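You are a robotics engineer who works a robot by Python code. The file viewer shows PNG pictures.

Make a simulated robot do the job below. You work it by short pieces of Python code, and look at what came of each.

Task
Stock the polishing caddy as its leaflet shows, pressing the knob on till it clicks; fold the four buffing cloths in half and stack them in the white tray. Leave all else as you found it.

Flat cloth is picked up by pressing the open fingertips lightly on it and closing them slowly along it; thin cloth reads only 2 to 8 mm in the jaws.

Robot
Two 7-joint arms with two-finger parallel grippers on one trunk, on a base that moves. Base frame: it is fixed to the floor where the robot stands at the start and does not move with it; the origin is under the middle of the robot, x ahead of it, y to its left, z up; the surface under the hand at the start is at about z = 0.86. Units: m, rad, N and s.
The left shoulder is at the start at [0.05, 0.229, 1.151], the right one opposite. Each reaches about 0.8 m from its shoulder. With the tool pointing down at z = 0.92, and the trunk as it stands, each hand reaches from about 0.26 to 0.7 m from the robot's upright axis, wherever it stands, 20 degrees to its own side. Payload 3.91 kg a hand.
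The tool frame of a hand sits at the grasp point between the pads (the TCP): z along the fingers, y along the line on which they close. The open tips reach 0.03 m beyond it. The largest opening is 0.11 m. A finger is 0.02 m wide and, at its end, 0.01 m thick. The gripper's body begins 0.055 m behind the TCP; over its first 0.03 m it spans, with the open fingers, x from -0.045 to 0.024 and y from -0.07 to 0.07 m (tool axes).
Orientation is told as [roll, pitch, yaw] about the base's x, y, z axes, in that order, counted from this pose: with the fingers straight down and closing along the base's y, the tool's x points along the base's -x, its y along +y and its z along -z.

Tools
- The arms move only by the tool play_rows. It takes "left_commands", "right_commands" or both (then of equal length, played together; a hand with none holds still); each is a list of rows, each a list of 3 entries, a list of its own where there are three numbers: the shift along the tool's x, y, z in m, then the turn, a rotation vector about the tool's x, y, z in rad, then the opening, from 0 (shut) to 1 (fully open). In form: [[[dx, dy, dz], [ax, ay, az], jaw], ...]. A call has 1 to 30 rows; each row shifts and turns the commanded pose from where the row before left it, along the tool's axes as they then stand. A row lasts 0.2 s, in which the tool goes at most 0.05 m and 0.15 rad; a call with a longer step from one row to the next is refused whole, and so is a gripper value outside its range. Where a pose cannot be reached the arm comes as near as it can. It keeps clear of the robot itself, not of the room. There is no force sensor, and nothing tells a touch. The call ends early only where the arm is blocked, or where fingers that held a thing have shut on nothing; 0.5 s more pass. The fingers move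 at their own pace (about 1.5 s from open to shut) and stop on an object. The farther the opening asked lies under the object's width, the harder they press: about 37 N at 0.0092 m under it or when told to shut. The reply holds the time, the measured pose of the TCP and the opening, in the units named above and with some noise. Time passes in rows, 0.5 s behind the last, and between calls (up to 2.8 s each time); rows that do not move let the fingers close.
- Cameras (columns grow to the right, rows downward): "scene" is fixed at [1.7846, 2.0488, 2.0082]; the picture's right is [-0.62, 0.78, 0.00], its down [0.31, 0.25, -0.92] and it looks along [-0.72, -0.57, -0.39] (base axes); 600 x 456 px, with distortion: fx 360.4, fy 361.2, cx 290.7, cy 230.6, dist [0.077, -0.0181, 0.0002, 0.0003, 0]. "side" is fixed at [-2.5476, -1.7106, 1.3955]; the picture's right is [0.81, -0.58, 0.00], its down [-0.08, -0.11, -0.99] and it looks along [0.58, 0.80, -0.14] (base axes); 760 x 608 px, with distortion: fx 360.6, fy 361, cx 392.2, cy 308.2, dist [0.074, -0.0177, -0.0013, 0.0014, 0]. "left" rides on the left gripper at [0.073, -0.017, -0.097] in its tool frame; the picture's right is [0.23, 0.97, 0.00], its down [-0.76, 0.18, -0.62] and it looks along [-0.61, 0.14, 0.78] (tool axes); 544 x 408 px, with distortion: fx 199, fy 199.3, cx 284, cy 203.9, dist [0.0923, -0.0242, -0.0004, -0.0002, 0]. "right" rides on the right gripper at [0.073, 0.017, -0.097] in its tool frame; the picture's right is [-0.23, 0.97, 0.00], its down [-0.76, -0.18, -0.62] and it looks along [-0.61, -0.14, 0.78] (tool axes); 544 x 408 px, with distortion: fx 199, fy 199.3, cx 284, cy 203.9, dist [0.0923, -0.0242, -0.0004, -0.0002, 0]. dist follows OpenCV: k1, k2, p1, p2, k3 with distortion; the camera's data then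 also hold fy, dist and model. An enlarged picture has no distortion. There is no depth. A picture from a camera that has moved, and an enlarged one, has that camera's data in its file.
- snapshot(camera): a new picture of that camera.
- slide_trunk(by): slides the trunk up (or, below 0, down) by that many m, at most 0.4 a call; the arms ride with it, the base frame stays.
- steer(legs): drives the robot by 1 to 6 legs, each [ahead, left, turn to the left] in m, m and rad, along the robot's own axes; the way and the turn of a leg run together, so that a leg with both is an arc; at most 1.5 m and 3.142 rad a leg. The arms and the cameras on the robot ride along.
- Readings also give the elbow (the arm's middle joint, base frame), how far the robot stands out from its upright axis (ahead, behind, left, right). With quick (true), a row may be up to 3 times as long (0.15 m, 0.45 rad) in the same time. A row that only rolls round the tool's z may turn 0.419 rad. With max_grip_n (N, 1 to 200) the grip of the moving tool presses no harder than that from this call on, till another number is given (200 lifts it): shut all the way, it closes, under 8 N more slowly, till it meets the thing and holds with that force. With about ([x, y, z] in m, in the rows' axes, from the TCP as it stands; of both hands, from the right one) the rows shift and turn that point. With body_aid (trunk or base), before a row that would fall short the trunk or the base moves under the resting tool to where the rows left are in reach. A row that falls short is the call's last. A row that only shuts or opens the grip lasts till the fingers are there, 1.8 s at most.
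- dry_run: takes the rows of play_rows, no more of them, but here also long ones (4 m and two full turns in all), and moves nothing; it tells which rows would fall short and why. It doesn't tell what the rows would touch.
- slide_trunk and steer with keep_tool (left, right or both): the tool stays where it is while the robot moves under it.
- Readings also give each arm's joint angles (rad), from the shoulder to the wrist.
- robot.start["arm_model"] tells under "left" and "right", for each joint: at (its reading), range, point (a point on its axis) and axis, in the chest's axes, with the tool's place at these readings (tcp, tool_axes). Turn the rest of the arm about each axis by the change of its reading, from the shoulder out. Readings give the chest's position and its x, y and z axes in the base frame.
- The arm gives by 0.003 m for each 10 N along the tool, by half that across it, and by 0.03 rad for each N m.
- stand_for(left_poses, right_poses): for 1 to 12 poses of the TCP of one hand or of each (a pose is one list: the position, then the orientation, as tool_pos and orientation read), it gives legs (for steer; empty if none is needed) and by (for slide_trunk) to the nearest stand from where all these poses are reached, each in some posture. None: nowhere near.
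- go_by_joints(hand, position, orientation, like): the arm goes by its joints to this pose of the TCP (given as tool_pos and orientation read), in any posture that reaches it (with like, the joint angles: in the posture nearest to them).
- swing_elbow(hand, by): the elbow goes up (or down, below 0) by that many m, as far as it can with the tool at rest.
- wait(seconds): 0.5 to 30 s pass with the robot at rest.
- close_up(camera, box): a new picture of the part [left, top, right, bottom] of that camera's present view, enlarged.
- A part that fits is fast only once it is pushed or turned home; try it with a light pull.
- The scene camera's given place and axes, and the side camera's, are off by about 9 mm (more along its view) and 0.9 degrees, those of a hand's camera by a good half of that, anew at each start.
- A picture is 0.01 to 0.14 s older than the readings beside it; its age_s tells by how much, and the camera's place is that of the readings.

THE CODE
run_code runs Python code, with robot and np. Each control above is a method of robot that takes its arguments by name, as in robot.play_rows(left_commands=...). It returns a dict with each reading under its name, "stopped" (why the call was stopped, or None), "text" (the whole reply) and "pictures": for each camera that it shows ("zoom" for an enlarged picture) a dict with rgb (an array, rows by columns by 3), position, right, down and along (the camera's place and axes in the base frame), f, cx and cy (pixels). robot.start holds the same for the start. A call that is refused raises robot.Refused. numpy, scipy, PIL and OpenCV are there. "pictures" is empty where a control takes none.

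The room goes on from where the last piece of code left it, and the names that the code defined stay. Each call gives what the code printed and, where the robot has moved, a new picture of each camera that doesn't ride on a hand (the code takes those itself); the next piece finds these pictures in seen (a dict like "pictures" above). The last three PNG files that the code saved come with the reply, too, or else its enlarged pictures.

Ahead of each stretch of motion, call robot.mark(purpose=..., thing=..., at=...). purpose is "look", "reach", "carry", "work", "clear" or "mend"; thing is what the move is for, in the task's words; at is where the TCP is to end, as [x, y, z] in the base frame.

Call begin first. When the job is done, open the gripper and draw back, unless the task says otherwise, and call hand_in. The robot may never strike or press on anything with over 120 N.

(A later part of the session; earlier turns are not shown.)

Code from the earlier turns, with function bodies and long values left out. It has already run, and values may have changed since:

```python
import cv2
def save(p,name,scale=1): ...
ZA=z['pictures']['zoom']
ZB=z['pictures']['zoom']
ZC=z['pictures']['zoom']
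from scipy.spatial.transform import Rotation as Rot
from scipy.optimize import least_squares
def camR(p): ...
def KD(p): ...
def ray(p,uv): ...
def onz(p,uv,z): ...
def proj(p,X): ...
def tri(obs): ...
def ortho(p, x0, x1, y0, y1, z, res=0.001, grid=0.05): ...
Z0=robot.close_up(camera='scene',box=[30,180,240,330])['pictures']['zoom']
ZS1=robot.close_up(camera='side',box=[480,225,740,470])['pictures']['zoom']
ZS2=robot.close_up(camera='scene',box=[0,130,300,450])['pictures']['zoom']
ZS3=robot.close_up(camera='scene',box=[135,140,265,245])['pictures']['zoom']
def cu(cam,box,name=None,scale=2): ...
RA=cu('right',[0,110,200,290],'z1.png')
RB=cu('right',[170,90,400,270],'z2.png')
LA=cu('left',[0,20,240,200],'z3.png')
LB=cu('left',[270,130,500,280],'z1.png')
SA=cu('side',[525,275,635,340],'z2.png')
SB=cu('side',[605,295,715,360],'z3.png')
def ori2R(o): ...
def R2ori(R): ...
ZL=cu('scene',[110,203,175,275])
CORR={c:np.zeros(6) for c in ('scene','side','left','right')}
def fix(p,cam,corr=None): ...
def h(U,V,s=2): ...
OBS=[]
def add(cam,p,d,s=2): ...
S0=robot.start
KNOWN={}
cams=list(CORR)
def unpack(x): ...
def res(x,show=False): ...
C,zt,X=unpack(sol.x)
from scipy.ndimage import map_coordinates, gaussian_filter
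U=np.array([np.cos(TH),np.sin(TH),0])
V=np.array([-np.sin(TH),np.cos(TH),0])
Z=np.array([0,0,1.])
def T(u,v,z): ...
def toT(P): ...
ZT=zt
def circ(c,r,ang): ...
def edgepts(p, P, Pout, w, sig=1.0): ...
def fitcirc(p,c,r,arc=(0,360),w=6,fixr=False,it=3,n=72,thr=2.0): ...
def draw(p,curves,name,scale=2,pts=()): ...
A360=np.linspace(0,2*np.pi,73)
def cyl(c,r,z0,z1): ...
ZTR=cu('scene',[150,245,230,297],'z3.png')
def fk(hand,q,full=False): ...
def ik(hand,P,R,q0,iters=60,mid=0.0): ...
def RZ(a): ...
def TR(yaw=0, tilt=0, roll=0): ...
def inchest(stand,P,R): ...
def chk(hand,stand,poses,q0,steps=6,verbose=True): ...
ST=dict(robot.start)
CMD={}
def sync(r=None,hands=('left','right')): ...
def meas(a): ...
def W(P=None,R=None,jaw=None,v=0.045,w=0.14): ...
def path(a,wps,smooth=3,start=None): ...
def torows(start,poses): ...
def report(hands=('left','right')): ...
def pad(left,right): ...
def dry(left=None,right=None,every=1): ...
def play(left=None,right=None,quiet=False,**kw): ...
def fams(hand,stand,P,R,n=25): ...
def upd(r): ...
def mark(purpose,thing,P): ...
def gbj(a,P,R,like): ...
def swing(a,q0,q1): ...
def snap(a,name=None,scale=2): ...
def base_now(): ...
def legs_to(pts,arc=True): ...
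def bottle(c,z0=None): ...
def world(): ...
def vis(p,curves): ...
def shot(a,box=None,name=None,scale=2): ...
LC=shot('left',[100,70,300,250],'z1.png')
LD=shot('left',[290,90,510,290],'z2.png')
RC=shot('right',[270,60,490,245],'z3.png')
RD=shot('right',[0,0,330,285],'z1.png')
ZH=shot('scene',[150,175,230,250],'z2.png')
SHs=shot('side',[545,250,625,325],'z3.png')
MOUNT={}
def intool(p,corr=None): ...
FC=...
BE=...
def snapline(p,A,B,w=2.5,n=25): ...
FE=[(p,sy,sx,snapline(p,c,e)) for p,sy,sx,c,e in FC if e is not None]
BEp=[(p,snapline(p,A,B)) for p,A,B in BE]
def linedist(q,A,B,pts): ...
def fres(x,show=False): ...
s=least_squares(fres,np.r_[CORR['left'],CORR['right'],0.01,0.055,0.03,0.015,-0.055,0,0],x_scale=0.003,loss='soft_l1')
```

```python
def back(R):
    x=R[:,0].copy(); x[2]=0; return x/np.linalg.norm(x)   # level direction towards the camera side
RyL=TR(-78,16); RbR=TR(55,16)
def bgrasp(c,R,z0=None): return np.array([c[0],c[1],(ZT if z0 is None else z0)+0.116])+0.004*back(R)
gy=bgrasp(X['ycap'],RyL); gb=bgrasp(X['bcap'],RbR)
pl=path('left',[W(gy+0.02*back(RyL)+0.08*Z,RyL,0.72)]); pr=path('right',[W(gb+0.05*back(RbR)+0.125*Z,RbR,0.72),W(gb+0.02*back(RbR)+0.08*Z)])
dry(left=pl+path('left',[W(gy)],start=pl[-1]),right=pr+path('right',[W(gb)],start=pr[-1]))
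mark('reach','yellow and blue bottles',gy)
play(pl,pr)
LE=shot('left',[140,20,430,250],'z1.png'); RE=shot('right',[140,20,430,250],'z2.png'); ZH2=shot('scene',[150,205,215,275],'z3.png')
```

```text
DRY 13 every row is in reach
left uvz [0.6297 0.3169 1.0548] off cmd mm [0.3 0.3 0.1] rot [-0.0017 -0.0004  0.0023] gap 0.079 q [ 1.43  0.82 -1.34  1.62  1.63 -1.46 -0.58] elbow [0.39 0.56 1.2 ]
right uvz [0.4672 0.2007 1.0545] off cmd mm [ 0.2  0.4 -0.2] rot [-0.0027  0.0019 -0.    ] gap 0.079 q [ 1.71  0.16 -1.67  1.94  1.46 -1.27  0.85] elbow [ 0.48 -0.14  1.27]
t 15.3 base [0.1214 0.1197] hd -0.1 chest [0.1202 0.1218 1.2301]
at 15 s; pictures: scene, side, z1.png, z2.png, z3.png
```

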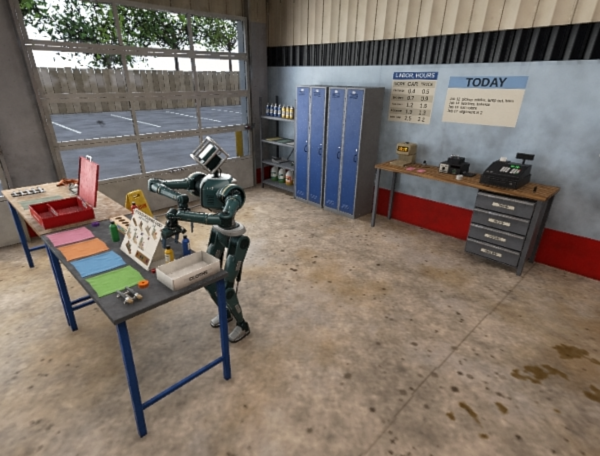

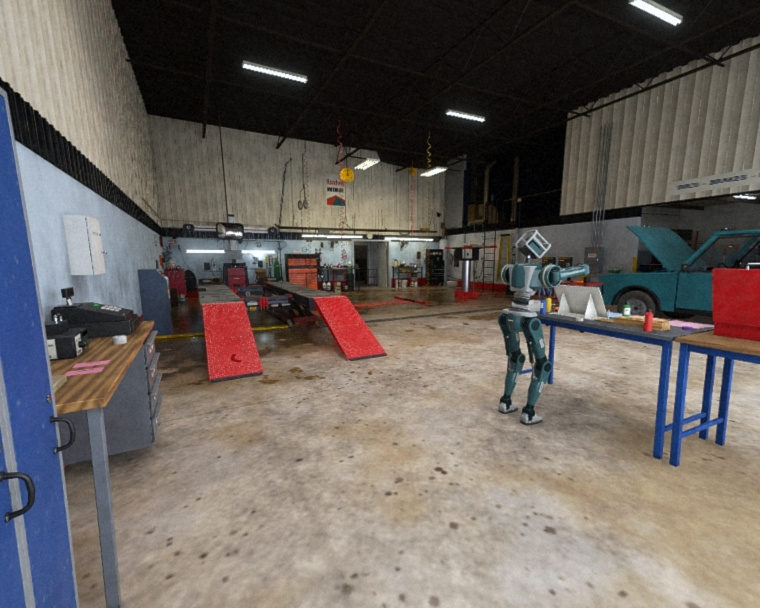

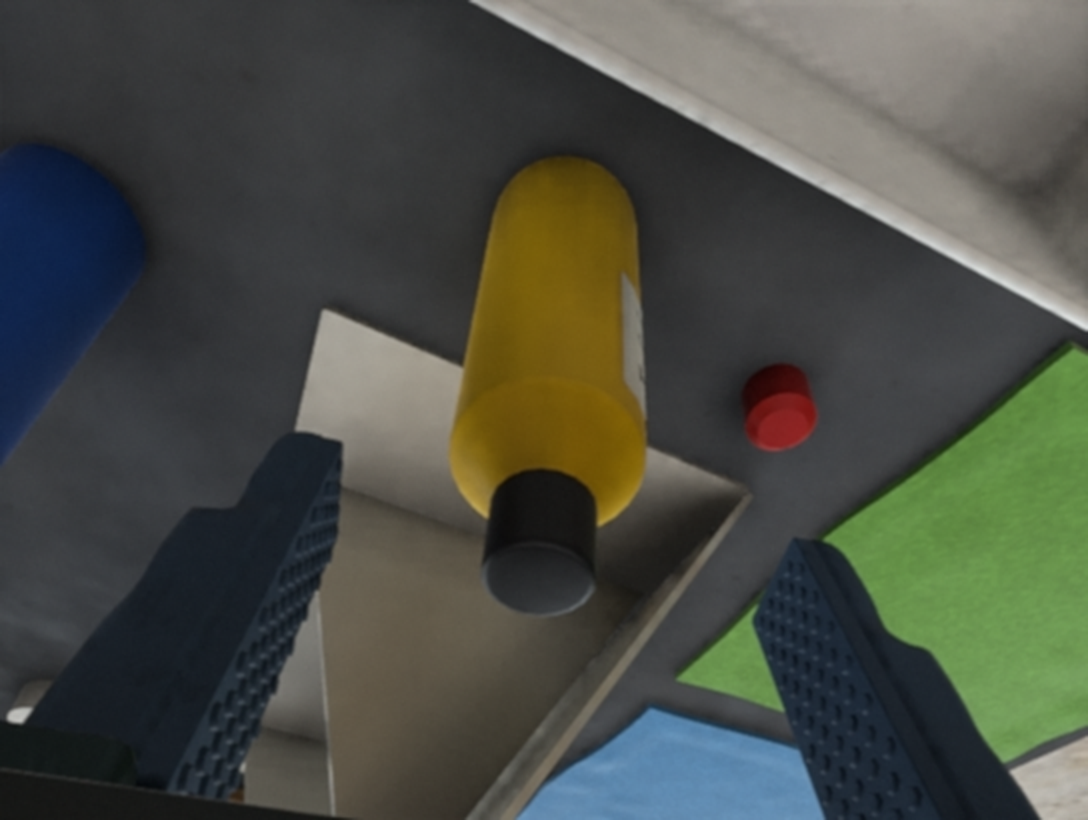

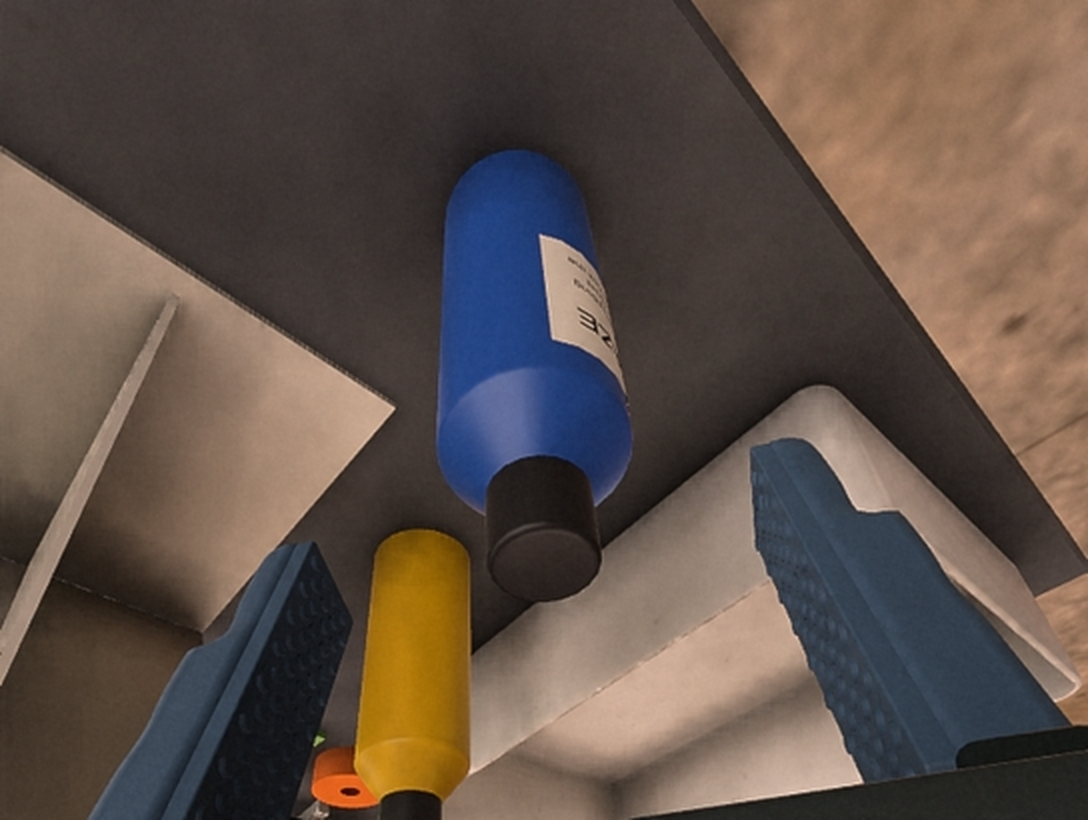

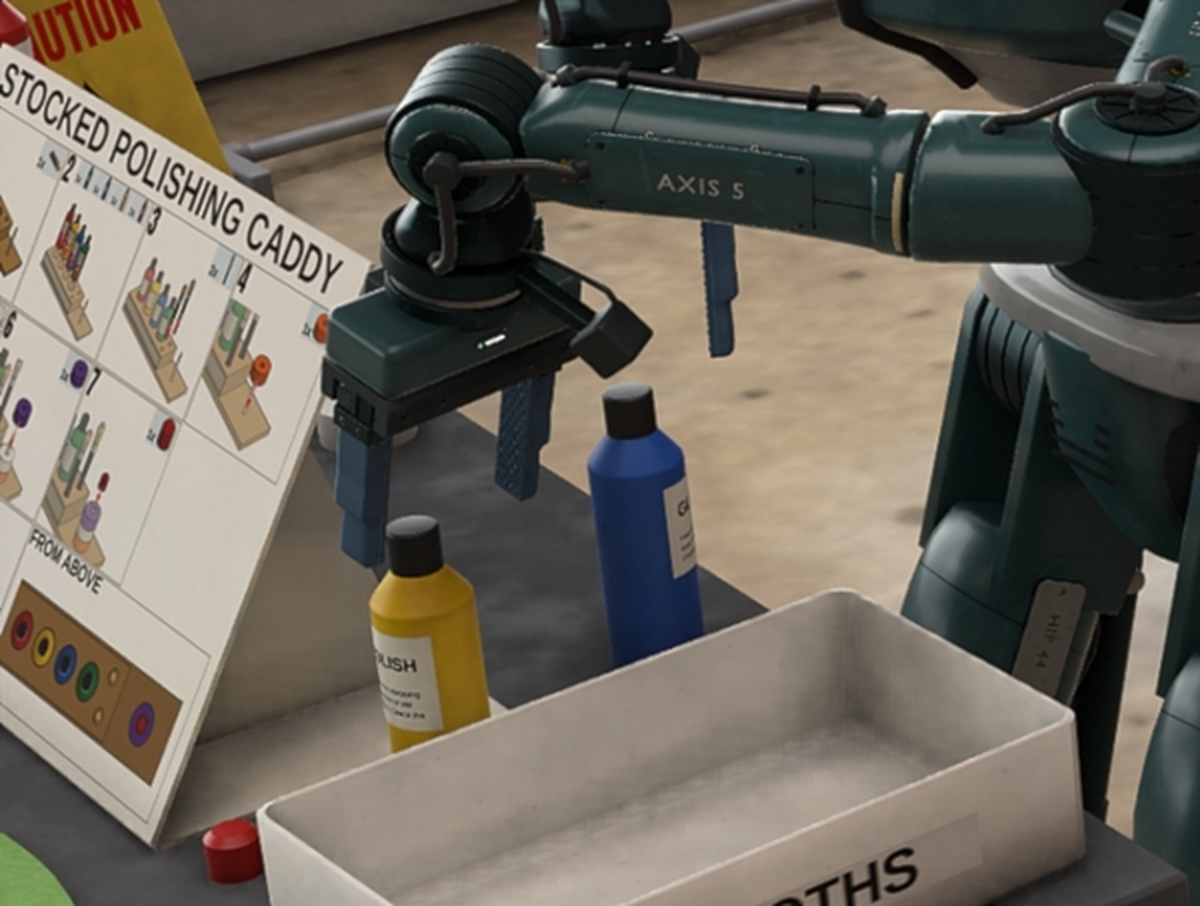

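```python
import time as _t
def addp(p,d,s=2):
    for k,uv in d.items(): OBS.append((p['cam'],p,k,h(*uv,s)))
OBS=[o for o in OBS if o[2] not in KNOWN]
addp(LC,dict(lfb_l=(862,250),white=(462,640),lfb_r=(623,687),pl_ln=(562,705)))
addp(LD,dict(lfb_l=(45,146),ycap=(284,392),knob=(415,257),orange=(811,196),gr_lf=(932,403),gr_rn=(292,468),bl_rf=(297,673),or_lf=(280,682)))
addp(RC,dict(lfb_l=(298,296),ycap=(353,651),knob=(177,545),tab_ln=(955,351)))
addp(RD,dict(lfb_l=(917,355),knob=(838,520),ycap=(955,591),pl_lf=(67,67)))
addp(SHs,dict(bcap=(118,766),ycap=(197,736),orange=(298,917),knob=(326,954),lfb_l=(198,1021),white=(686,1096),lf_top_r=(983,611),sp_top=(1136,963),gcap=(1413,843),h_b1=(1308,1087),h_b2=(1372,1078),h_grn=(1449,1098)))
addp(LE,dict(lfb_l=(323,310),ycap=(539,579),knob=(780,426),gr_rn=(677,681),gr_ln=(1069,342),bl_ln=(649,708)))
addp(RE,dict(lfb_l=(396,407),bcap=(545,564),orange=(349,792)))
# fingertips seen by the fixed cameras: picture, hand, side, pixel
TIPS=[(ZS3,'right',-1,(214,585)),(ZS3,'right',1,(297,614)),(ZS3,'left',-1,(447,628)),(ZS3,'left',1,(543,662)),(SA,'right',1,(751,446)),(SA,'right',-1,(973,463)),
      (ZH,'right',-1,(255,409)),(ZH,'right',1,(470,411)),(ZH,'left',1,(457,752)),(ZH,'left',-1,(633,672)),(SHs,'right',-1,(521,547)),(ZH2,'left',1,(362,561)),(ZH2,'left',-1,(516,492)),(ZH2,'right',1,(721,355))]
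FC+=[(LE,-1,1,(342,443),None),(LE,1,1,(794,537),None),(LE,1,-1,(753,619),None),(RE,-1,1,(316,541),None),(RE,-1,-1,(353,623),None),(RE,1,1,(751,447),None),(RE,1,-1,(755,546),None)]
FE=[f for f in FE if not (f[0] is LA and f[2]==1)]; BEp=[b for b in BEp if b[0] is not LC]
def jointaxes(a,st,q=None):
    q=st[a+'_joint angles'] if q is None else q
    _,_,pts,axs=fk(a,q,True); Rc=np.array(st['chest axes']).T
    return pts@Rc.T+np.array(st['chest position']),axs@Rc.T
def twistJ(a,st,q=None,P=None):
    pts,axs=jointaxes(a,st,q); P=np.array(st[a+'_tool_pos']) if P is None else P
    return np.vstack([axs.T,np.cross(axs,P-pts).T])
def rotv(w): return cv2.Rodrigues(np.asarray(w,float))[0]
def pj(p,pos,R,Xs):
    c=(np.atleast_2d(Xs)-pos)@R; a=c[:,0]/c[:,2];b=c[:,1]/c[:,2]
    if 'dist' in p:
        D=p['dist'];r2=a*a+b*b;k=1+D[0]*r2+D[1]*r2*r2
        a,b=a*k+2*D[2]*a*b+D[3]*(r2+2*a*a),b*k+D[2]*(r2+2*b*b)+2*D[3]*a*b
    return np.stack([p['f']*a+p['cx'],p.get('fy',p['f'])*b+p['cy']],1)
DQ={'left':np.zeros(7),'right':np.zeros(7)}; ESHOT={}; GEO=np.array([0.0096,0.0,0.03,0.0145,-0.0476])
GROUPS=[['gcap','bcap','ycap','rcap'],['white','purple','orange'],['blk_rf','blk_rn','blk_ln','blk_lf','h_red','h_yel','h_blu','h_grn','h_b1','h_b2'],['pl_ln','pl_lf','sp_base'],['lf_top_r','lf_top_l']]
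def bundle(show=True,nfev=25):
    global ZT,GEO
    names=sorted({o[2] for o in OBS})
    for n in names:
        if n not in X:
            o=[o for o in OBS if o[2]==n][0]; X[n]=onz(fix(o[1],o[0]),o[3],0.864)
    flat=dict(lfb_r=0.002,lfb_l=0.002,tab_ln=0,tab_rn=0,tab_rf=0,tab_lf=0,**{k:0.005 for k in names if k[:3] in('pin','or_','bl_','gr_')})
    shots={}
    for o in OBS:
        if o[0] in('left','right'): shots[(o[0],o[1]['st']['time'])]=o[1]['st']
    for p,a,sy,uv in TIPS: shots[(a,p['st']['time'])]=p['st']
    keys=sorted(shots); Js={k:twistJ(k[0],shots[k]) for k in keys}
    told={k:(np.array(shots[k][k[0]+'_tool_pos']),ori2R(shots[k][k[0]+'_orientation'])) for k in keys}
    pics={}
    for o in OBS: pics.setdefault(id(o[1]),(o[1],camR(o[1]),[],[])); pics[id(o[1])][2].append(names.index(o[2])); pics[id(o[1])][3].append(o[3])
    RT={id(p):camR(p) for p,*_ in TIPS}
    ns=len(keys); o1=24;o2=o1+14;o3=o2+5;o4=o3+1;o5=o4+6*ns
    x0=np.r_[np.concatenate([CORR[c] for c in cams]),DQ['left'],DQ['right'],GEO,ZT,np.concatenate([ESHOT.get(k,np.zeros(6)) for k in keys]),np.concatenate([X[n] for n in names])]
    Xi=x0[o5:].copy(); ix={n:i for i,n in enumerate(names)}
    def f(x,show=False):
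        C={c:x[6*i:6*i+6] for i,c in enumerate(cams)}; CR={c:rotv(C[c][:3]) for c in cams}; dq={'left':x[o1:o1+7],'right':x[o1+7:o2]}
        w,g0,zt_,xb,zb=x[o2:o3]; zt=x[o3]; es=x[o4:o5].reshape(-1,6); XX=x[o5:].reshape(-1,3); r=[]
        E={}
        for i,k in enumerate(keys):
            e=Js[k]@dq[k[0]]+es[i]; E[k]=(rotv(e[:3]),e[3:])
        for p,R,idx,uv in pics.values():
            c=p['cam']; pos=np.array(p['position'])+R@C[c][3:]; R2=R@CR[c]
            if c in dq:
                k=(c,p['st']['time']); Re,te=E[k]; P=told[k][0]; pos=P+te+Re@(pos-P); R2=Re@R2
            e=pj(p,pos,R2,XX[idx])-np.array(uv); r.append(e.ravel())
            if show:
                for i,ee in zip(idx,e):
                    if np.abs(ee).max()>1.5: print(c,p['st']['time'],names[i],ee.round(1))
        for p,a,sy,uv in TIPS:
            c=p['cam']; R=RT[id(p)]; k=(a,p['st']['time']); Re,te=E[k]; P,Rt=told[k]
            Q=P+te+Re@Rt@np.array([0,sy*(p['st'][a+'_finger_gap']/2+g0+0.005),zt_])
            e=pj(p,np.array(p['position'])+R@C[c][3:],R@CR[c],Q)[0]-h(*uv); r.append(e/1.5)
            if show and np.abs(e).max()>1.5: print('tip',c,k,sy,e.round(1))
        M={a:(MOUNT[a][0]+MOUNT[a][1]@C[a][3:],MOUNT[a][1]@CR[a]) for a in dq}
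        def ld(p,A,B,pts):
            a,b=pj(p,*M[p['cam']],np.array([A,B])); d=(b-a)/np.linalg.norm(b-a); return (pts-a)@np.array([-d[1],d[0]])
        for p,sy,sx,c,e in FC:
            g=p['st'][p['cam']+'_finger_gap']/2+g0; e=pj(p,*M[p['cam']],[sx*w,sy*g,zt_])[0]-h(*c); r.append(e/0.7)
            if show and np.abs(e).max()>1.5: print('corner',p['cam'],p['st']['time'],sy,sx,e.round(1))
        for p,sy,sx,pts in FE:
            g=p['st'][p['cam']+'_finger_gap']/2+g0; r.append(ld(p,[sx*w,sy*g,zt_],[sx*w,sy*g,-0.02],pts)/3)
        for p,pts in BEp: r.append(ld(p,[xb,-0.03,zb],[xb,0.03,zb],pts)/1.5)
        for c in cams: r.append(C[c]/([0.009]*3+[0.005,0.005,0.012] if c not in dq else [0.006]*3+[0.003,0.003,0.008]))
        r.append(x[o1:o2]/0.007); r.append((es/[0.002,0.002,0.002,0.001,0.001,0.001]).ravel())
        r.append([(w-0.01)/0.0005,g0/0.002,(zt_-0.03)/0.001,(xb-0.015)/0.01,(zb+0.055)/0.005])
        r.append([(XX[ix[n],2]-zt-flat[n])/0.001 for n in flat if n in ix]); r.append((x[o5:]-Xi)/1.0)
        for grp in GROUPS:
            zz=XX[[ix[n] for n in grp if n in ix],2]; r.append((zz-zz.mean())/0.0005)
        r.append((XX[ix['sp_top'],:2]-XX[ix['sp_base'],:2])/0.0007)
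        return np.concatenate(r)
    s=least_squares(f,x0,loss='soft_l1',x_scale=0.003,max_nfev=nfev); x=s.x; f(x,show)
    for i,c in enumerate(cams): CORR[c]=x[6*i:6*i+6].copy()
    DQ['left']=x[o1:o1+7].copy();DQ['right']=x[o1+7:o2].copy(); GEO=x[o2:o3].copy(); ZT=x[o3]
    for i,k in enumerate(keys): ESHOT[k]=x[o4+6*i:o4+6*i+6].copy()
    for i,n in enumerate(names): X[n]=x[o5+3*i:o5+3*i+3].copy()
    print('cost',s.cost,'ZT',ZT,'GEO',GEO); print(CORR); print(DQ)
    for k in keys: print(k,'err',(Js[k]@DQ[k[0]]+ESHOT[k]),'own',ESHOT[k])
t0=_t.time(); bundle(); print(_t.time()-t0)
for n in ('bcap','ycap','gcap','rcap','knob','orange','white','purple','h_red','h_blu','h_grn','sp_top','lf_top_l'): print(n,toT(X[n]))
```

```text
left 13.5 gr_rn [-1.7 -0.3]
tip side ('right', 0.0) -1 [1.5 0. ]
tip side ('right', 13.5) -1 [-0.3 -2.6]
tip scene ('left', 15.3) 1 [-0.9 -1.6]
corner left 0.0 -1 -1 [-0.3  1.5]
corner right 0.0 1 -1 [ 0.1 -1.6]
cost 60.875174618147796 ZT 0.8614051425254907 GEO [ 0.0098  0.0011  0.0295  0.0148 -0.0496]
{'scene': array([-0.0098,  0.0056, -0.0047, -0.0009, -0.0014,  0.0013]), 'side': array([-0.0037,  0.0052,  0.0077, -0.0005, -0.0027,  0.0013]), 'left': array([-0.0005, -0.0044,  0.002 , -0.0038, -0.0003,  0.0108]), 'right': array([0.008 , 0.0034, 0.0006, 0.0003, 0.0004, 0.0058])}
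{'left': array([-0.0013,  0.003 , -0.0012, -0.0023, -0.0124, -0.0009, -0.0027]), 'right': array([ 0.0071, -0.0049, -0.005 , -0.0034, -0.0025,  0.0024,  0.0004])}
('left', 0.0) err [ 0.0017 -0.0093  0.0051  0.0034  0.001  -0.0003] own [ 0.0004  0.0006 -0.      0.0002 -0.0007  0.0001]
('left', 13.5) err [ 0.0081 -0.0084  0.0053  0.0023  0.0036 -0.0011] own [ 0.     -0.0007 -0.0002 -0.      0.0006  0.    ]
('left', 15.3) err [ 0.0099 -0.0078  0.0042  0.0021  0.0036 -0.0017] own [ 0.0001 -0.0002  0.0003 -0.0002  0.0001 -0.0002]
('right', 0.0) err [-0.0001 -0.0059 -0.0082  0.0012 -0.0027  0.0022] own [-0.0006 -0.0004 -0.0007  0.0003  0.      0.0003]
('right', 13.5) err [-0.0016 -0.0061  0.0004  0.0012  0.0012  0.001 ] own [ 0.0007 -0.0004  0.0003 -0.0001  0.0003  0.    ]
('right', 15.3) err [-0.0038 -0.0077  0.0016  0.0013  0.0004  0.0001] own [-0.0004  0.0003  0.0004 -0.0001 -0.0004 -0.0004]
5.197676420211792
bcap [0.4838 0.2206 1.0162]
ycap [0.6373 0.2914 1.0162]
gcap [ 0.73   -0.3459  1.0164]
rcap [ 0.4581 -0.6409  1.0164]
knob [0.7381 0.2733 0.8829]
orange [0.8492 0.3789 0.8835]
white [ 0.4623 -0.1481  0.8833]
purple [ 0.7355 -0.7442  0.8833]
h_red [ 0.5919 -0.6407  0.9149]
h_blu [ 0.5921 -0.5132  0.9149]
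h_grn [ 0.5931 -0.448   0.9149]
sp_top [ 0.5911 -0.2954  0.96  ]
lf_top_l [0.6093 0.2247 1.1261]
at 15 s; pictures: none, as the robot has not moved
```

```python
def err(a,st=None,q=None,P=None):
    st=ST if st is None else st
    e=twistJ(a,st,q,P)@DQ[a]
    if q is None: e=e+ESHOT.get((a,st['time']),0)
    return e
def true(a,st=None):
    st=ST if st is None else st; e=err(a,st)
    return np.array(st[a+'_tool_pos'])+e[3:],rotv(e[:3])@ori2R(st[a+'_orientation'])
def wc(p):
    # the picture with its camera's best known pose
    c=p['cam']; q=fix(p,c)
    if c in DQ:
        e=err(c,p['st']); P=np.array(p['st'][c+'_tool_pos']); Re=rotv(e[:3])
        q['position']=P+e[3:]+Re@(q['position']-P); q['right'],q['down'],q['along']=(Re@camR(q)).T
    return q
def aim(a,P,R):
    # the pose to command so that the tool truly gets to P,R
    Rc=np.array(ST['chest axes']).T; c=np.array(ST['chest position'])
    q=ik(a,Rc.T@(P-c),Rc.T@R,ST[a+'_joint angles'],iters=20)[0]
    e=err(a,ST,q,P); return P-e[3:],rotv(-e[:3])@R
def WA(a,P,R,jaw=None,**k):
    P2,R2=aim(a,np.array(P,float),R); return W(P2,R2,jaw,**k)
def hold(a,jaw,n=1,start=None):
    s=start or CMD[a]; return [(s[0],s[1],jaw)]*n
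def bottle(c,z0=None):
    z0=ZT if z0 is None else z0
    return cyl(c,0.0237,z0+0.002,z0+0.117)+cyl(c,0.012,z0+0.134,z0+0.153)
draw(wc(LE),bottle(X['ycap']),'o1.png'); draw(wc(RE),bottle(X['bcap']),'o2.png')
gy=bgrasp(X['ycap'],RyL); gb=bgrasp(X['bcap'],RbR)
pl=path('left',[WA('left',gy+0.03*Z+0.003*back(RyL),RyL,0.62,v=0.03),WA('left',gy,RyL,v=0.02)],smooth=2)
pr=path('right',[WA('right',gb+0.03*Z+0.003*back(RbR),RbR,0.62,v=0.03),WA('right',gb,RbR,v=0.02)],smooth=2)
mark('reach','yellow and blue bottles',gy)
play(pl+hold('left',0.62,1,pl[-1])+hold('left',0.3,1,pl[-1]),pr+hold('right',0.62,1,pr[-1])+hold('right',0.3,1,pr[-1]))
LF=shot('left',[170,10,400,250],'z1.png'); RF=shot('right',[170,10,400,250],'z2.png')
draw(wc(LF),bottle(X['ycap']),'z1.png'); draw(wc(RF),bottle(X['bcap']),'z2.png')
```

```text
left uvz [0.6353 0.2907 0.9789] off cmd mm [ 0.4 -0.6 -0.1] rot [ 0.0034 -0.0015 -0.0038] gap 0.0474 q [ 1.33  0.75 -1.43  1.57  1.55 -1.31 -0.58] elbow [0.41 0.55 1.17]
right uvz [0.4801 0.2171 0.9763] off cmd mm [ 0.2  0.6 -0.5] rot [0.0006 0.0007 0.001 ] gap 0.0471 q [ 1.58  0.1  -1.8   1.83  1.32 -1.15  0.84] elbow [ 0.48 -0.12  1.23]
t 17.5 base [0.1214 0.1197] hd -0.1 chest [0.1204 0.1219 1.2286]
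at 18 s; pictures: scene, side, o2.png, z1.png, z2.png
```

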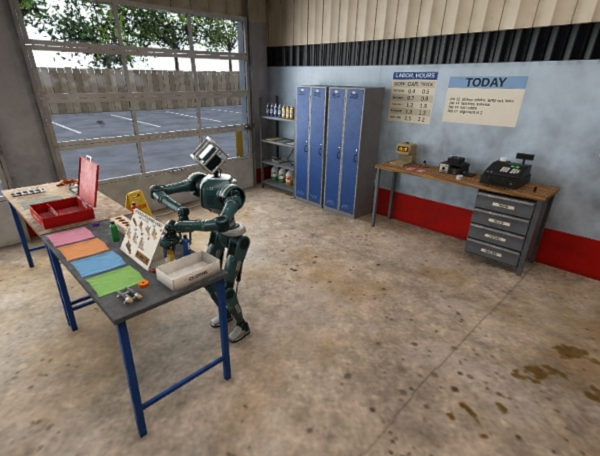

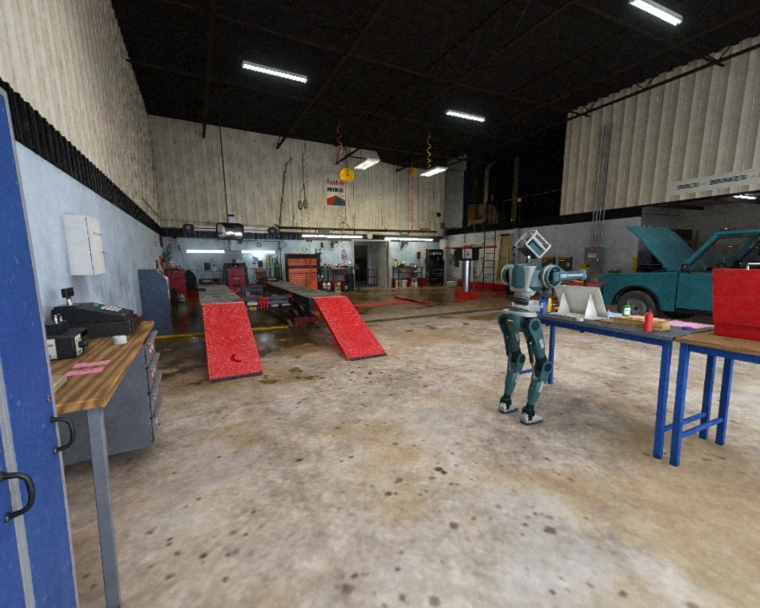

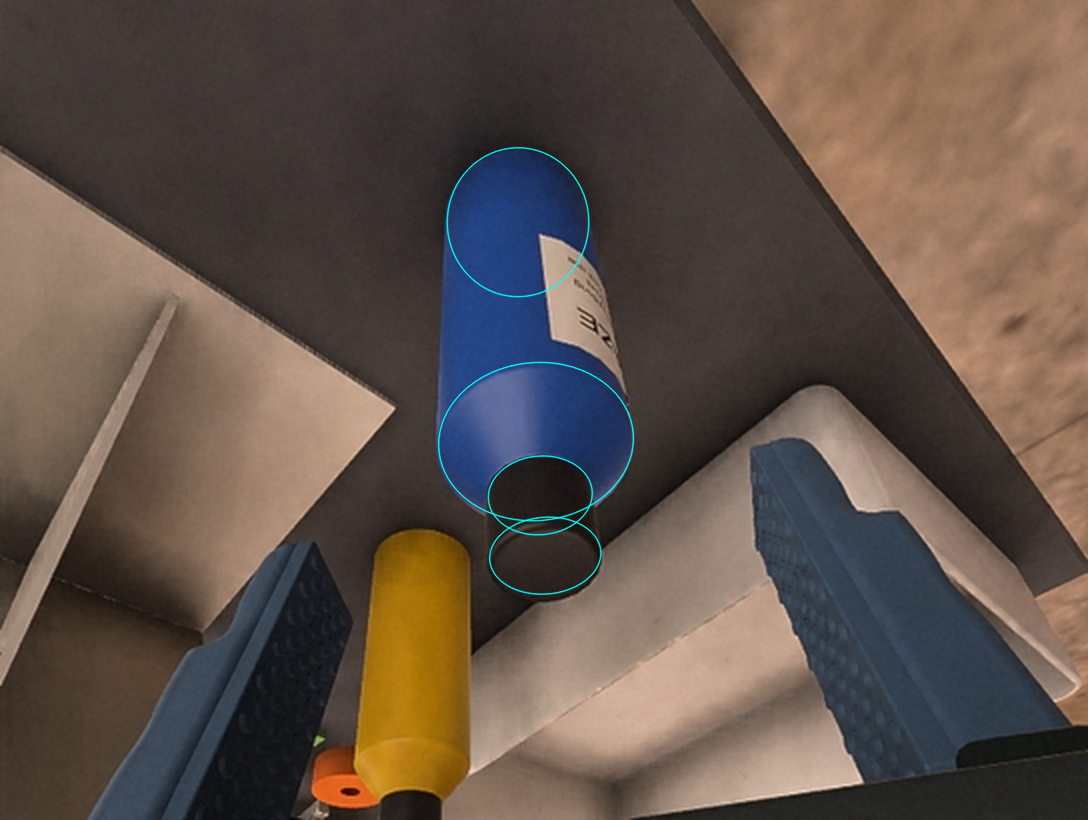

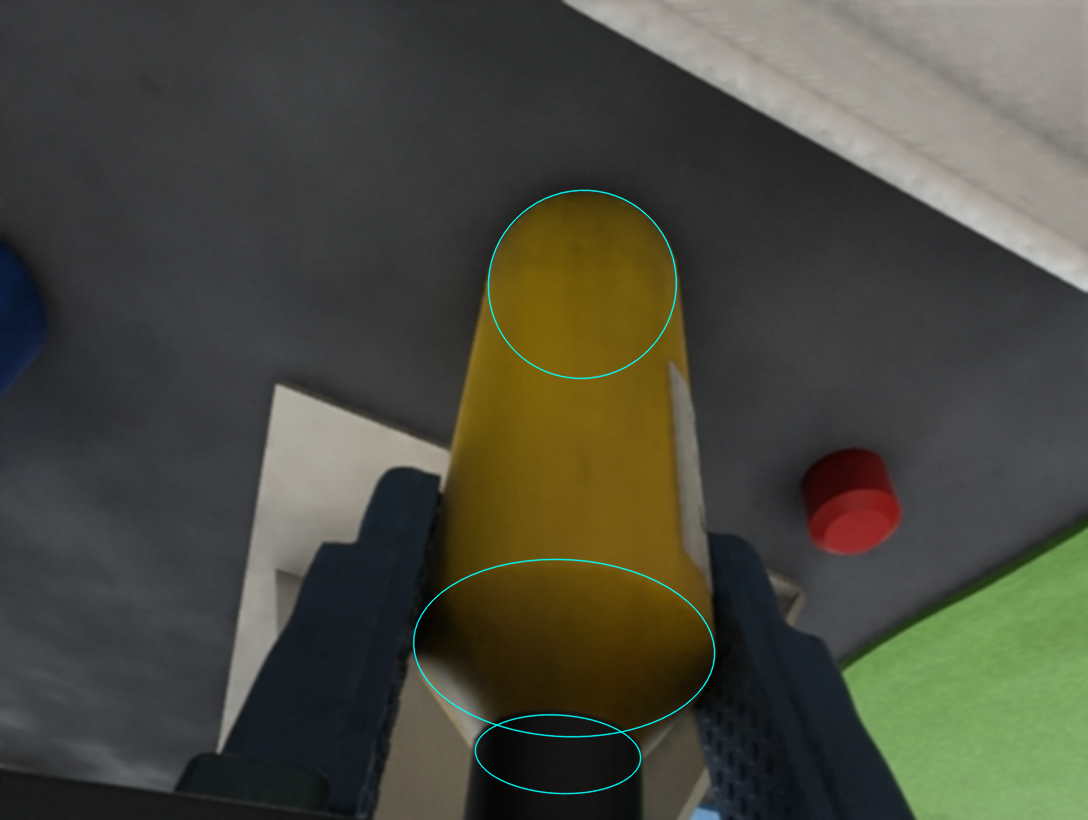

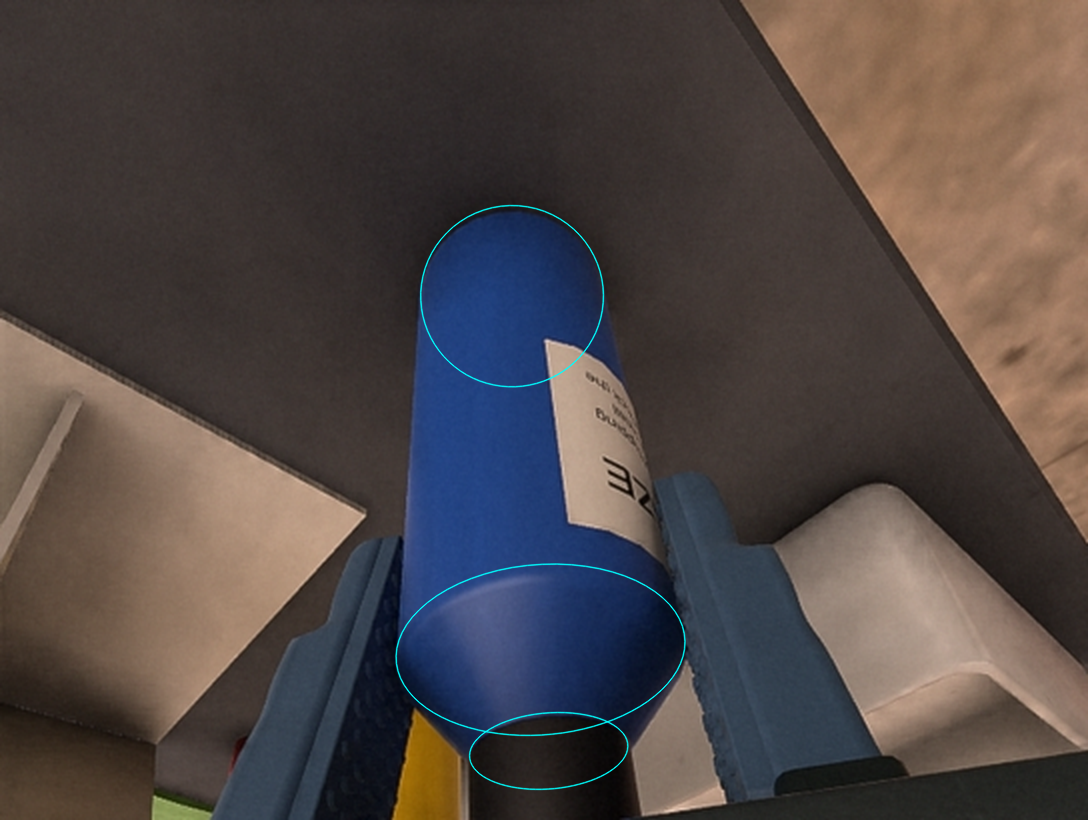

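```python
def inhand(a,P,R=None):
    Pt,Rt=true(a); return Rt.T@(np.array(P)-Pt),Rt.T@(Z if R is None else R)
HOLD={'left':inhand('left',[*X['ycap'][:2],ZT]),'right':inhand('right',[*X['bcap'][:2],ZT])}; print(HOLD)
pl=path('left',[W(CMD['left'][0]+0.06*Z+0.004*V,v=0.035),W(T(0.60,0.31,1.075)),W(T(0.48,0.35,1.075),TR(-60,16))])
pr=path('right',[W(CMD['right'][0]+0.05*Z,v=0.035),W(T(0.48,0.18,1.06)),W(T(0.48,0.08,1.06),TR(55,16))])
dry(pl,pr)
mark('carry','blue and yellow bottles',T(0.592,-0.513,0.99))
play(pl,pr)
lg=legs_to([(0.12,-0.48,0)]); print(lg)
r=upd(robot.steer(legs=lg)); report()
RG=shot('right',None,'r.png'); LG=shot('left',None,'l.png')
```

```text
{'left': (array([ 0.0285, -0.0006,  0.1124]), array([-0.2729,  0.0022, -0.962 ])), 'right': (array([ 0.0285, -0.0002,  0.1119]), array([-0.2757,  0.0008, -0.9612]))}
DRY 9 every row is in reach
left uvz [0.4806 0.3503 1.0753] off cmd mm [0.6 0.3 0.3] rot [-0.0006 -0.0025  0.0007] gap 0.0473 q [ 1.44  1.26 -1.31  2.29  1.63 -1.42 -0.02] elbow [0.28 0.64 1.22]
right uvz [0.4802 0.0805 1.0598] off cmd mm [ 0.2  0.5 -0.2] rot [-0.0029 -0.0003  0.0014] gap 0.0471 q [ 1.73  0.58 -1.69  2.19  1.49 -1.25  0.67] elbow [ 0.44 -0.26  1.27]
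t 19.8 base [0.1214 0.1197] hd -0.1 chest [0.1205 0.1218 1.2295]
[[-0.0004231108135833467, -0.6017750507282082, 0.00037646374497501967]]
left uvz [ 0.4789 -0.2556  1.0752] off cmd mm [0. 0. 0.] rot [0. 0. 0.] gap 0.0473 q [ 1.44  1.26 -1.31  2.29  1.63 -1.42 -0.02] elbow [0.28 0.04 1.22]
right uvz [ 0.4757 -0.5251  1.0599] off cmd mm [0. 0. 0.] rot [0. 0. 0.] gap 0.0471 q [ 1.73  0.58 -1.69  2.19  1.49 -1.25  0.67] elbow [ 0.43 -0.87  1.27]
t 25.4 base [ 0.1156 -0.4816] hd -0.6 chest [ 0.1163 -0.4803  1.2294]
at 25 s; pictures: scene, side, r.png, l.png
```

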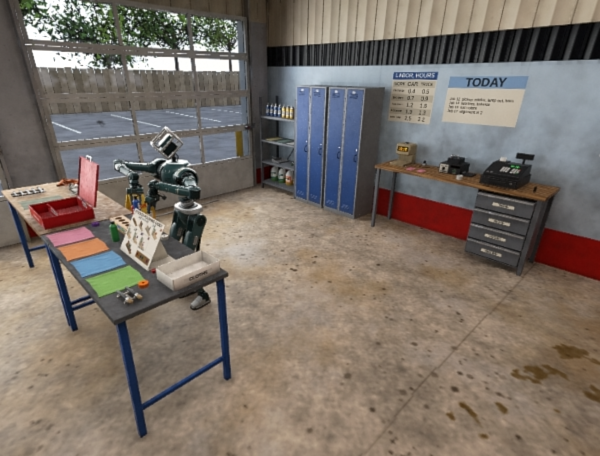

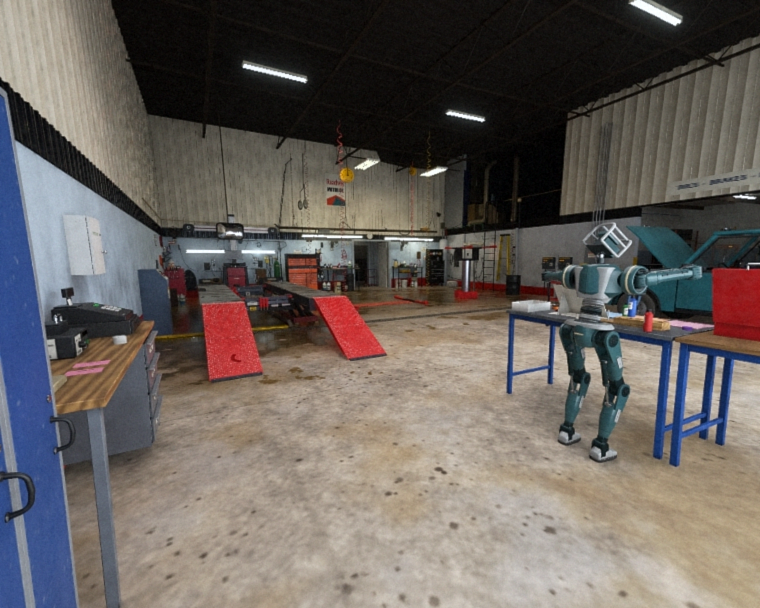

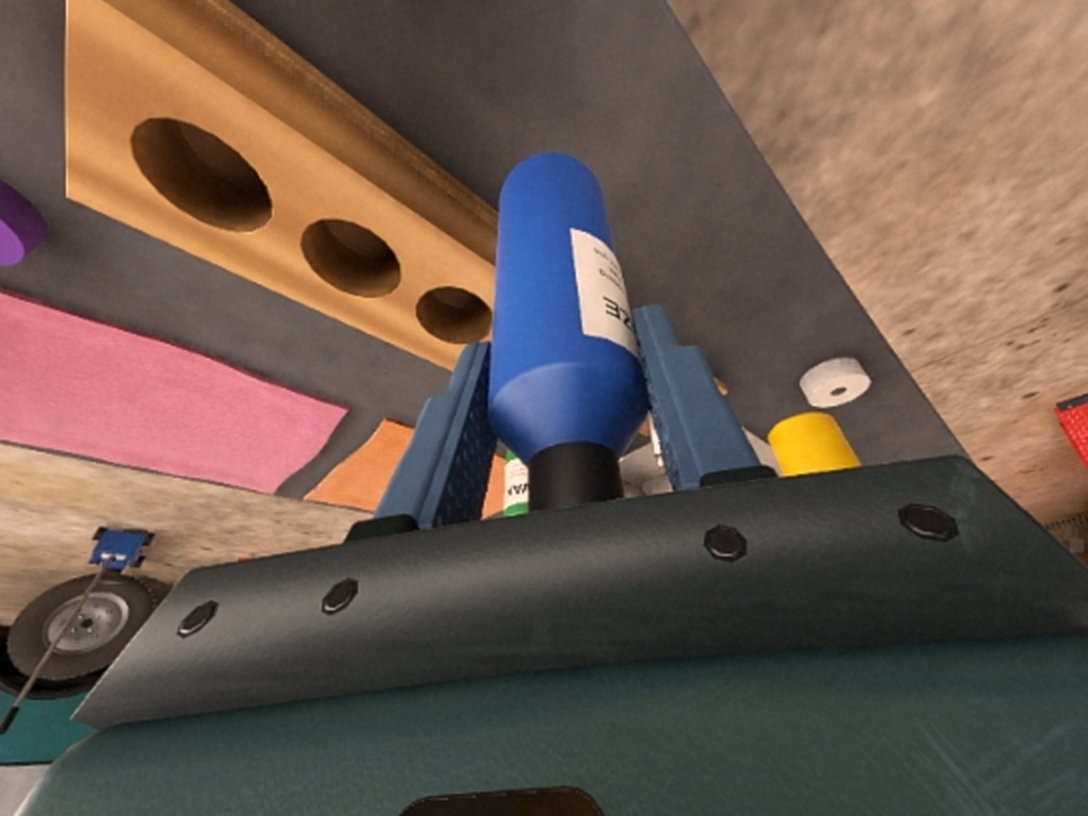

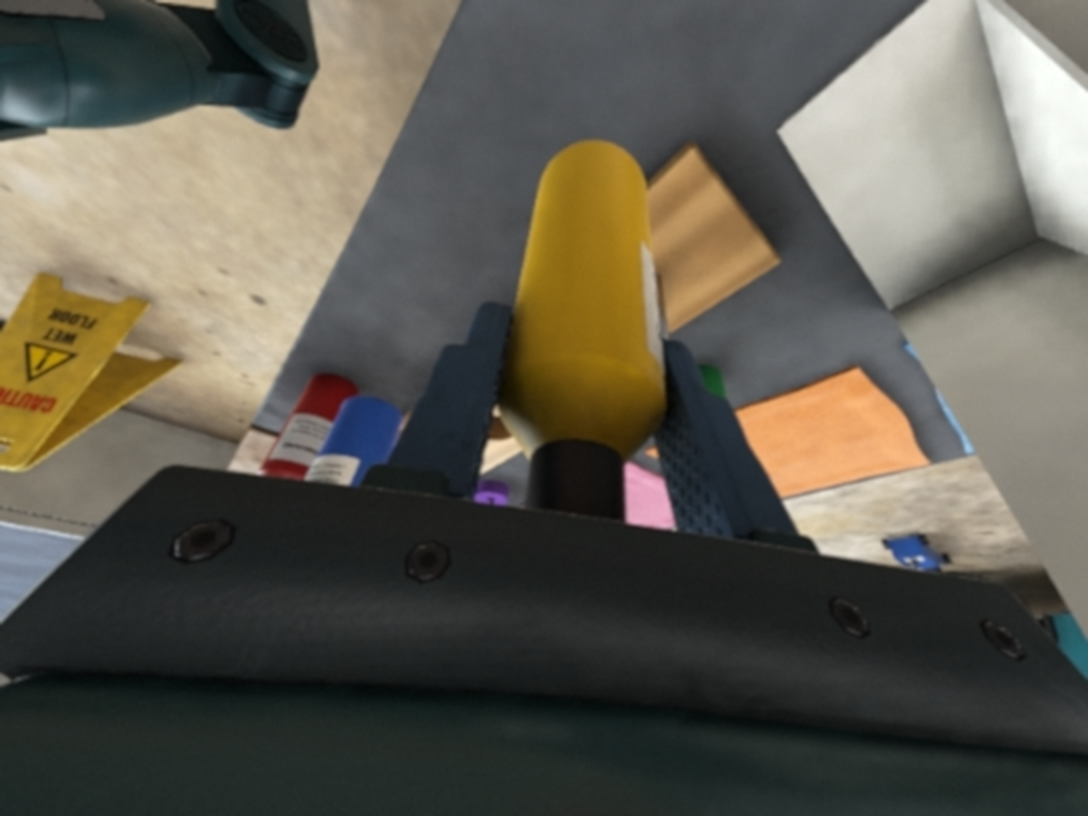

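```python
RH=shot('right',[20,10,330,240]); LH=shot('left',[230,20,480,240])
q=wc(RH); cv=[]
for k in ('h_red','h_yel','h_blu'):
    c,r_,m,n=fitcirc(q,X[k],0.025,w=10,arc=(0,360) if k!='h_blu' else (-160,100)); print(k,toT(c),r_,m,n,'model',toT(X[k])); cv.append(circ(c,r_,A360))
def held(a,st=None):
    Pt,Rt=true(a,st); return Pt+Rt@HOLD[a][0],Rt@HOLD[a][1]
def camaz(q,c): d=q['position']-c; return np.degrees(np.arctan2(d[1],d[0]))
for a,p in (('right',RH),('left',LH),('right',RF),('left',LF)):
    q=wc(p); b,ax=held(a,p['st']); az=camaz(q,b)
    c,r_,m,n=fitcirc(q,b+0.002*Z,0.0237,arc=(az-75,az+75),w=4); print(a,p['st']['time'],toT(b),toT(ax),'fit',toT(c-b)*1000,r_,m,n)
    if p is RH: cv.append(circ(c,r_,A360))
draw(wc(RH),cv,'z1.png',pts=[X[k] for k in ('blk_rf','blk_rn','pink_ln','pink_lf','or_rn','or_rf')])
draw(wc(LH),[],'z2.png',pts=[X[k] for k in ('pl_ln','pl_lf','lfb_r','or_ln','or_lf')])
```

```text
h_red [ 0.5922 -0.6411  0.9149] 0.025144900597820583 5.643147455293776e-05 72 model [ 0.5919 -0.6407  0.9149]
h_yel [ 0.5921 -0.5768  0.9148] 0.025144314496562993 9.106668278355615e-05 72 model [ 0.5922 -0.5777  0.9148]
h_blu [ 0.5921 -0.5128  0.9149] 0.025020081944850572 0.00011767597769552461 52 model [ 0.5921 -0.5132  0.9149]
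right 25.4 [ 0.4803 -0.5221  0.9452] [-0.0083  0.0049  1.    ] fit [1.0427 0.9052 2.    ] 0.023942571286535437 5.813559783171551e-06 30
left 25.4 [ 0.4836 -0.2554  0.9586] [-0.0102 -0.0038  0.9999] fit [ 0.4596 -0.3659  2.    ] 0.024088364577553787 5.943996348243587e-05 30
right 17.5 [0.4838 0.2206 0.8614] [-0. -0.  1.] fit [1.4393 1.1422 2.    ] 0.02415225221496125 1.9257915887655602e-05 30
left 17.5 [0.6373 0.2914 0.8614] [-0.  0.  1.] fit [ 0.4705 -0.5852  2.    ] 0.024106721178196306 7.3955976416881924e-06 30
at 25 s; pictures: z1.png, z2.png
```

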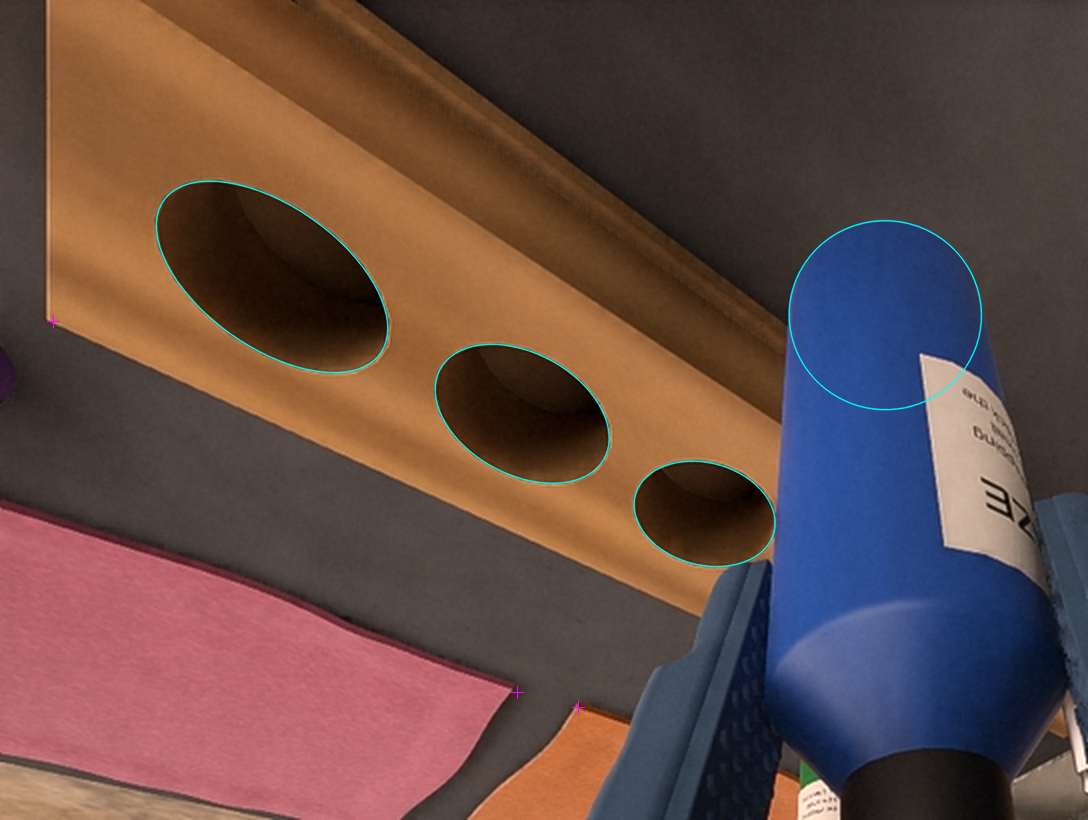

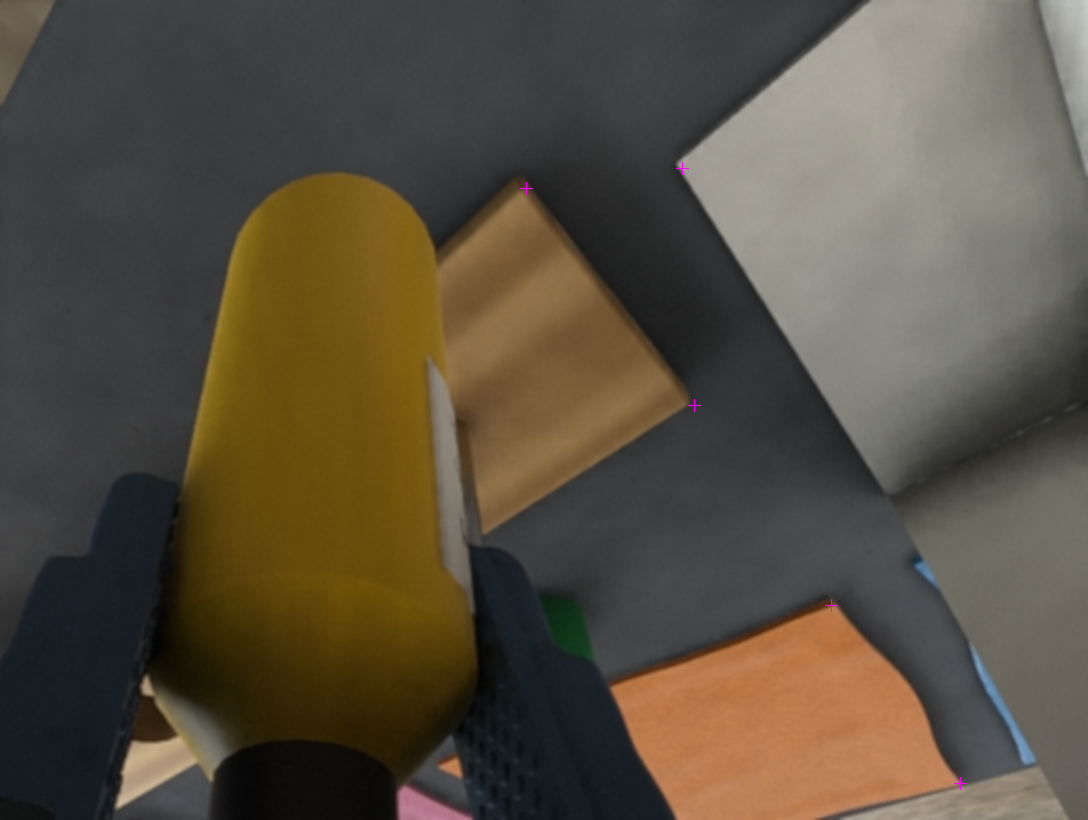

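```python
def upright(a,R0):
    ax=R0@HOLD[a][1]; w=np.cross(ax,Z); return rotv(w)@R0
def placepose(a,B,R0):
    R=upright(a,R0); return np.array(B)-R@HOLD[a][0],R
def refit_bottle(a,p,arc=(-80,80)):
    q=wc(p); b,ax=held(a,p['st']); az=camaz(q,b)
    c,r_,m,n=fitcirc(q,b+0.002*Z,0.024,arc=(az+arc[0],az+arc[1]),w=4,fixr=True,n=120)
    Pt,Rt=true(a,p['st']); d=c-0.002*Z-b
    bn=Rt.T@(b+d-Pt); ax2=HOLD[a][1]*0.10-Rt.T@d
    print('bottle bottom moved mm',(toT(d)*1000).round(2),n)
    return bn,ax2/np.linalg.norm(ax2),c
HOLD['right']=(refit_bottle('right',RH)[0],HOLD['right'][1]); HOLD['left']=(refit_bottle('left',LH)[0],HOLD['left'][1])
ZBLK=X['h_blu'][2]
P,R=placepose('right',X['h_blu']+0.008*Z,TR(55,16))
pr=path('right',[WA('right',P+0.016*Z-0.01*U,R),WA('right',P,R,v=0.02)])
dry(right=pr)
mark('carry','blue bottle',P-0.048*Z)
play(right=pr)
def boxat(a,Pw,half):
    p=dict(snap(a)); p['cam']=a; p['st']=dict(ST); uv=proj(wc(p),Pw)[0]
    hw,hh=half,half*0.75; u=np.clip(uv[0],hw,p['rgb'].shape[1]-hw); v=np.clip(uv[1],hh,p['rgb'].shape[0]-hh)
    return [u-hw,v-hh,u+hw,v+hh]
RI=shot('right',boxat('right',X['h_blu'],60))
q=wc(RI); az=camaz(q,X['h_blu'])
draw(q,[circ(X['h_blu'],0.025,A360),circ(held('right')[0]+0.002*Z,0.024,A360)],'z1.png'); save(RI,'z2.png',2)
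```

```text
bottle bottom moved mm [1.1  0.95 0.  ] 53
bottle bottom moved mm [ 0.34 -0.31  0.  ] 53
DRY 7 every row is in reach
right uvz [ 0.5872 -0.5184  1.0365] off cmd mm [-0.1 -0.6 -0.6] rot [0.0002 0.0027 0.0035] gap 0.047 q [ 1.65  0.48 -1.7   1.75  1.55 -1.2   0.3 ] elbow [ 0.45 -0.84  1.25]
t 27.0 base [ 0.1155 -0.4815] hd -0.6 chest [ 0.1166 -0.4803  1.229 ]
at 27 s; pictures: scene, side, z1.png, z2.png
```

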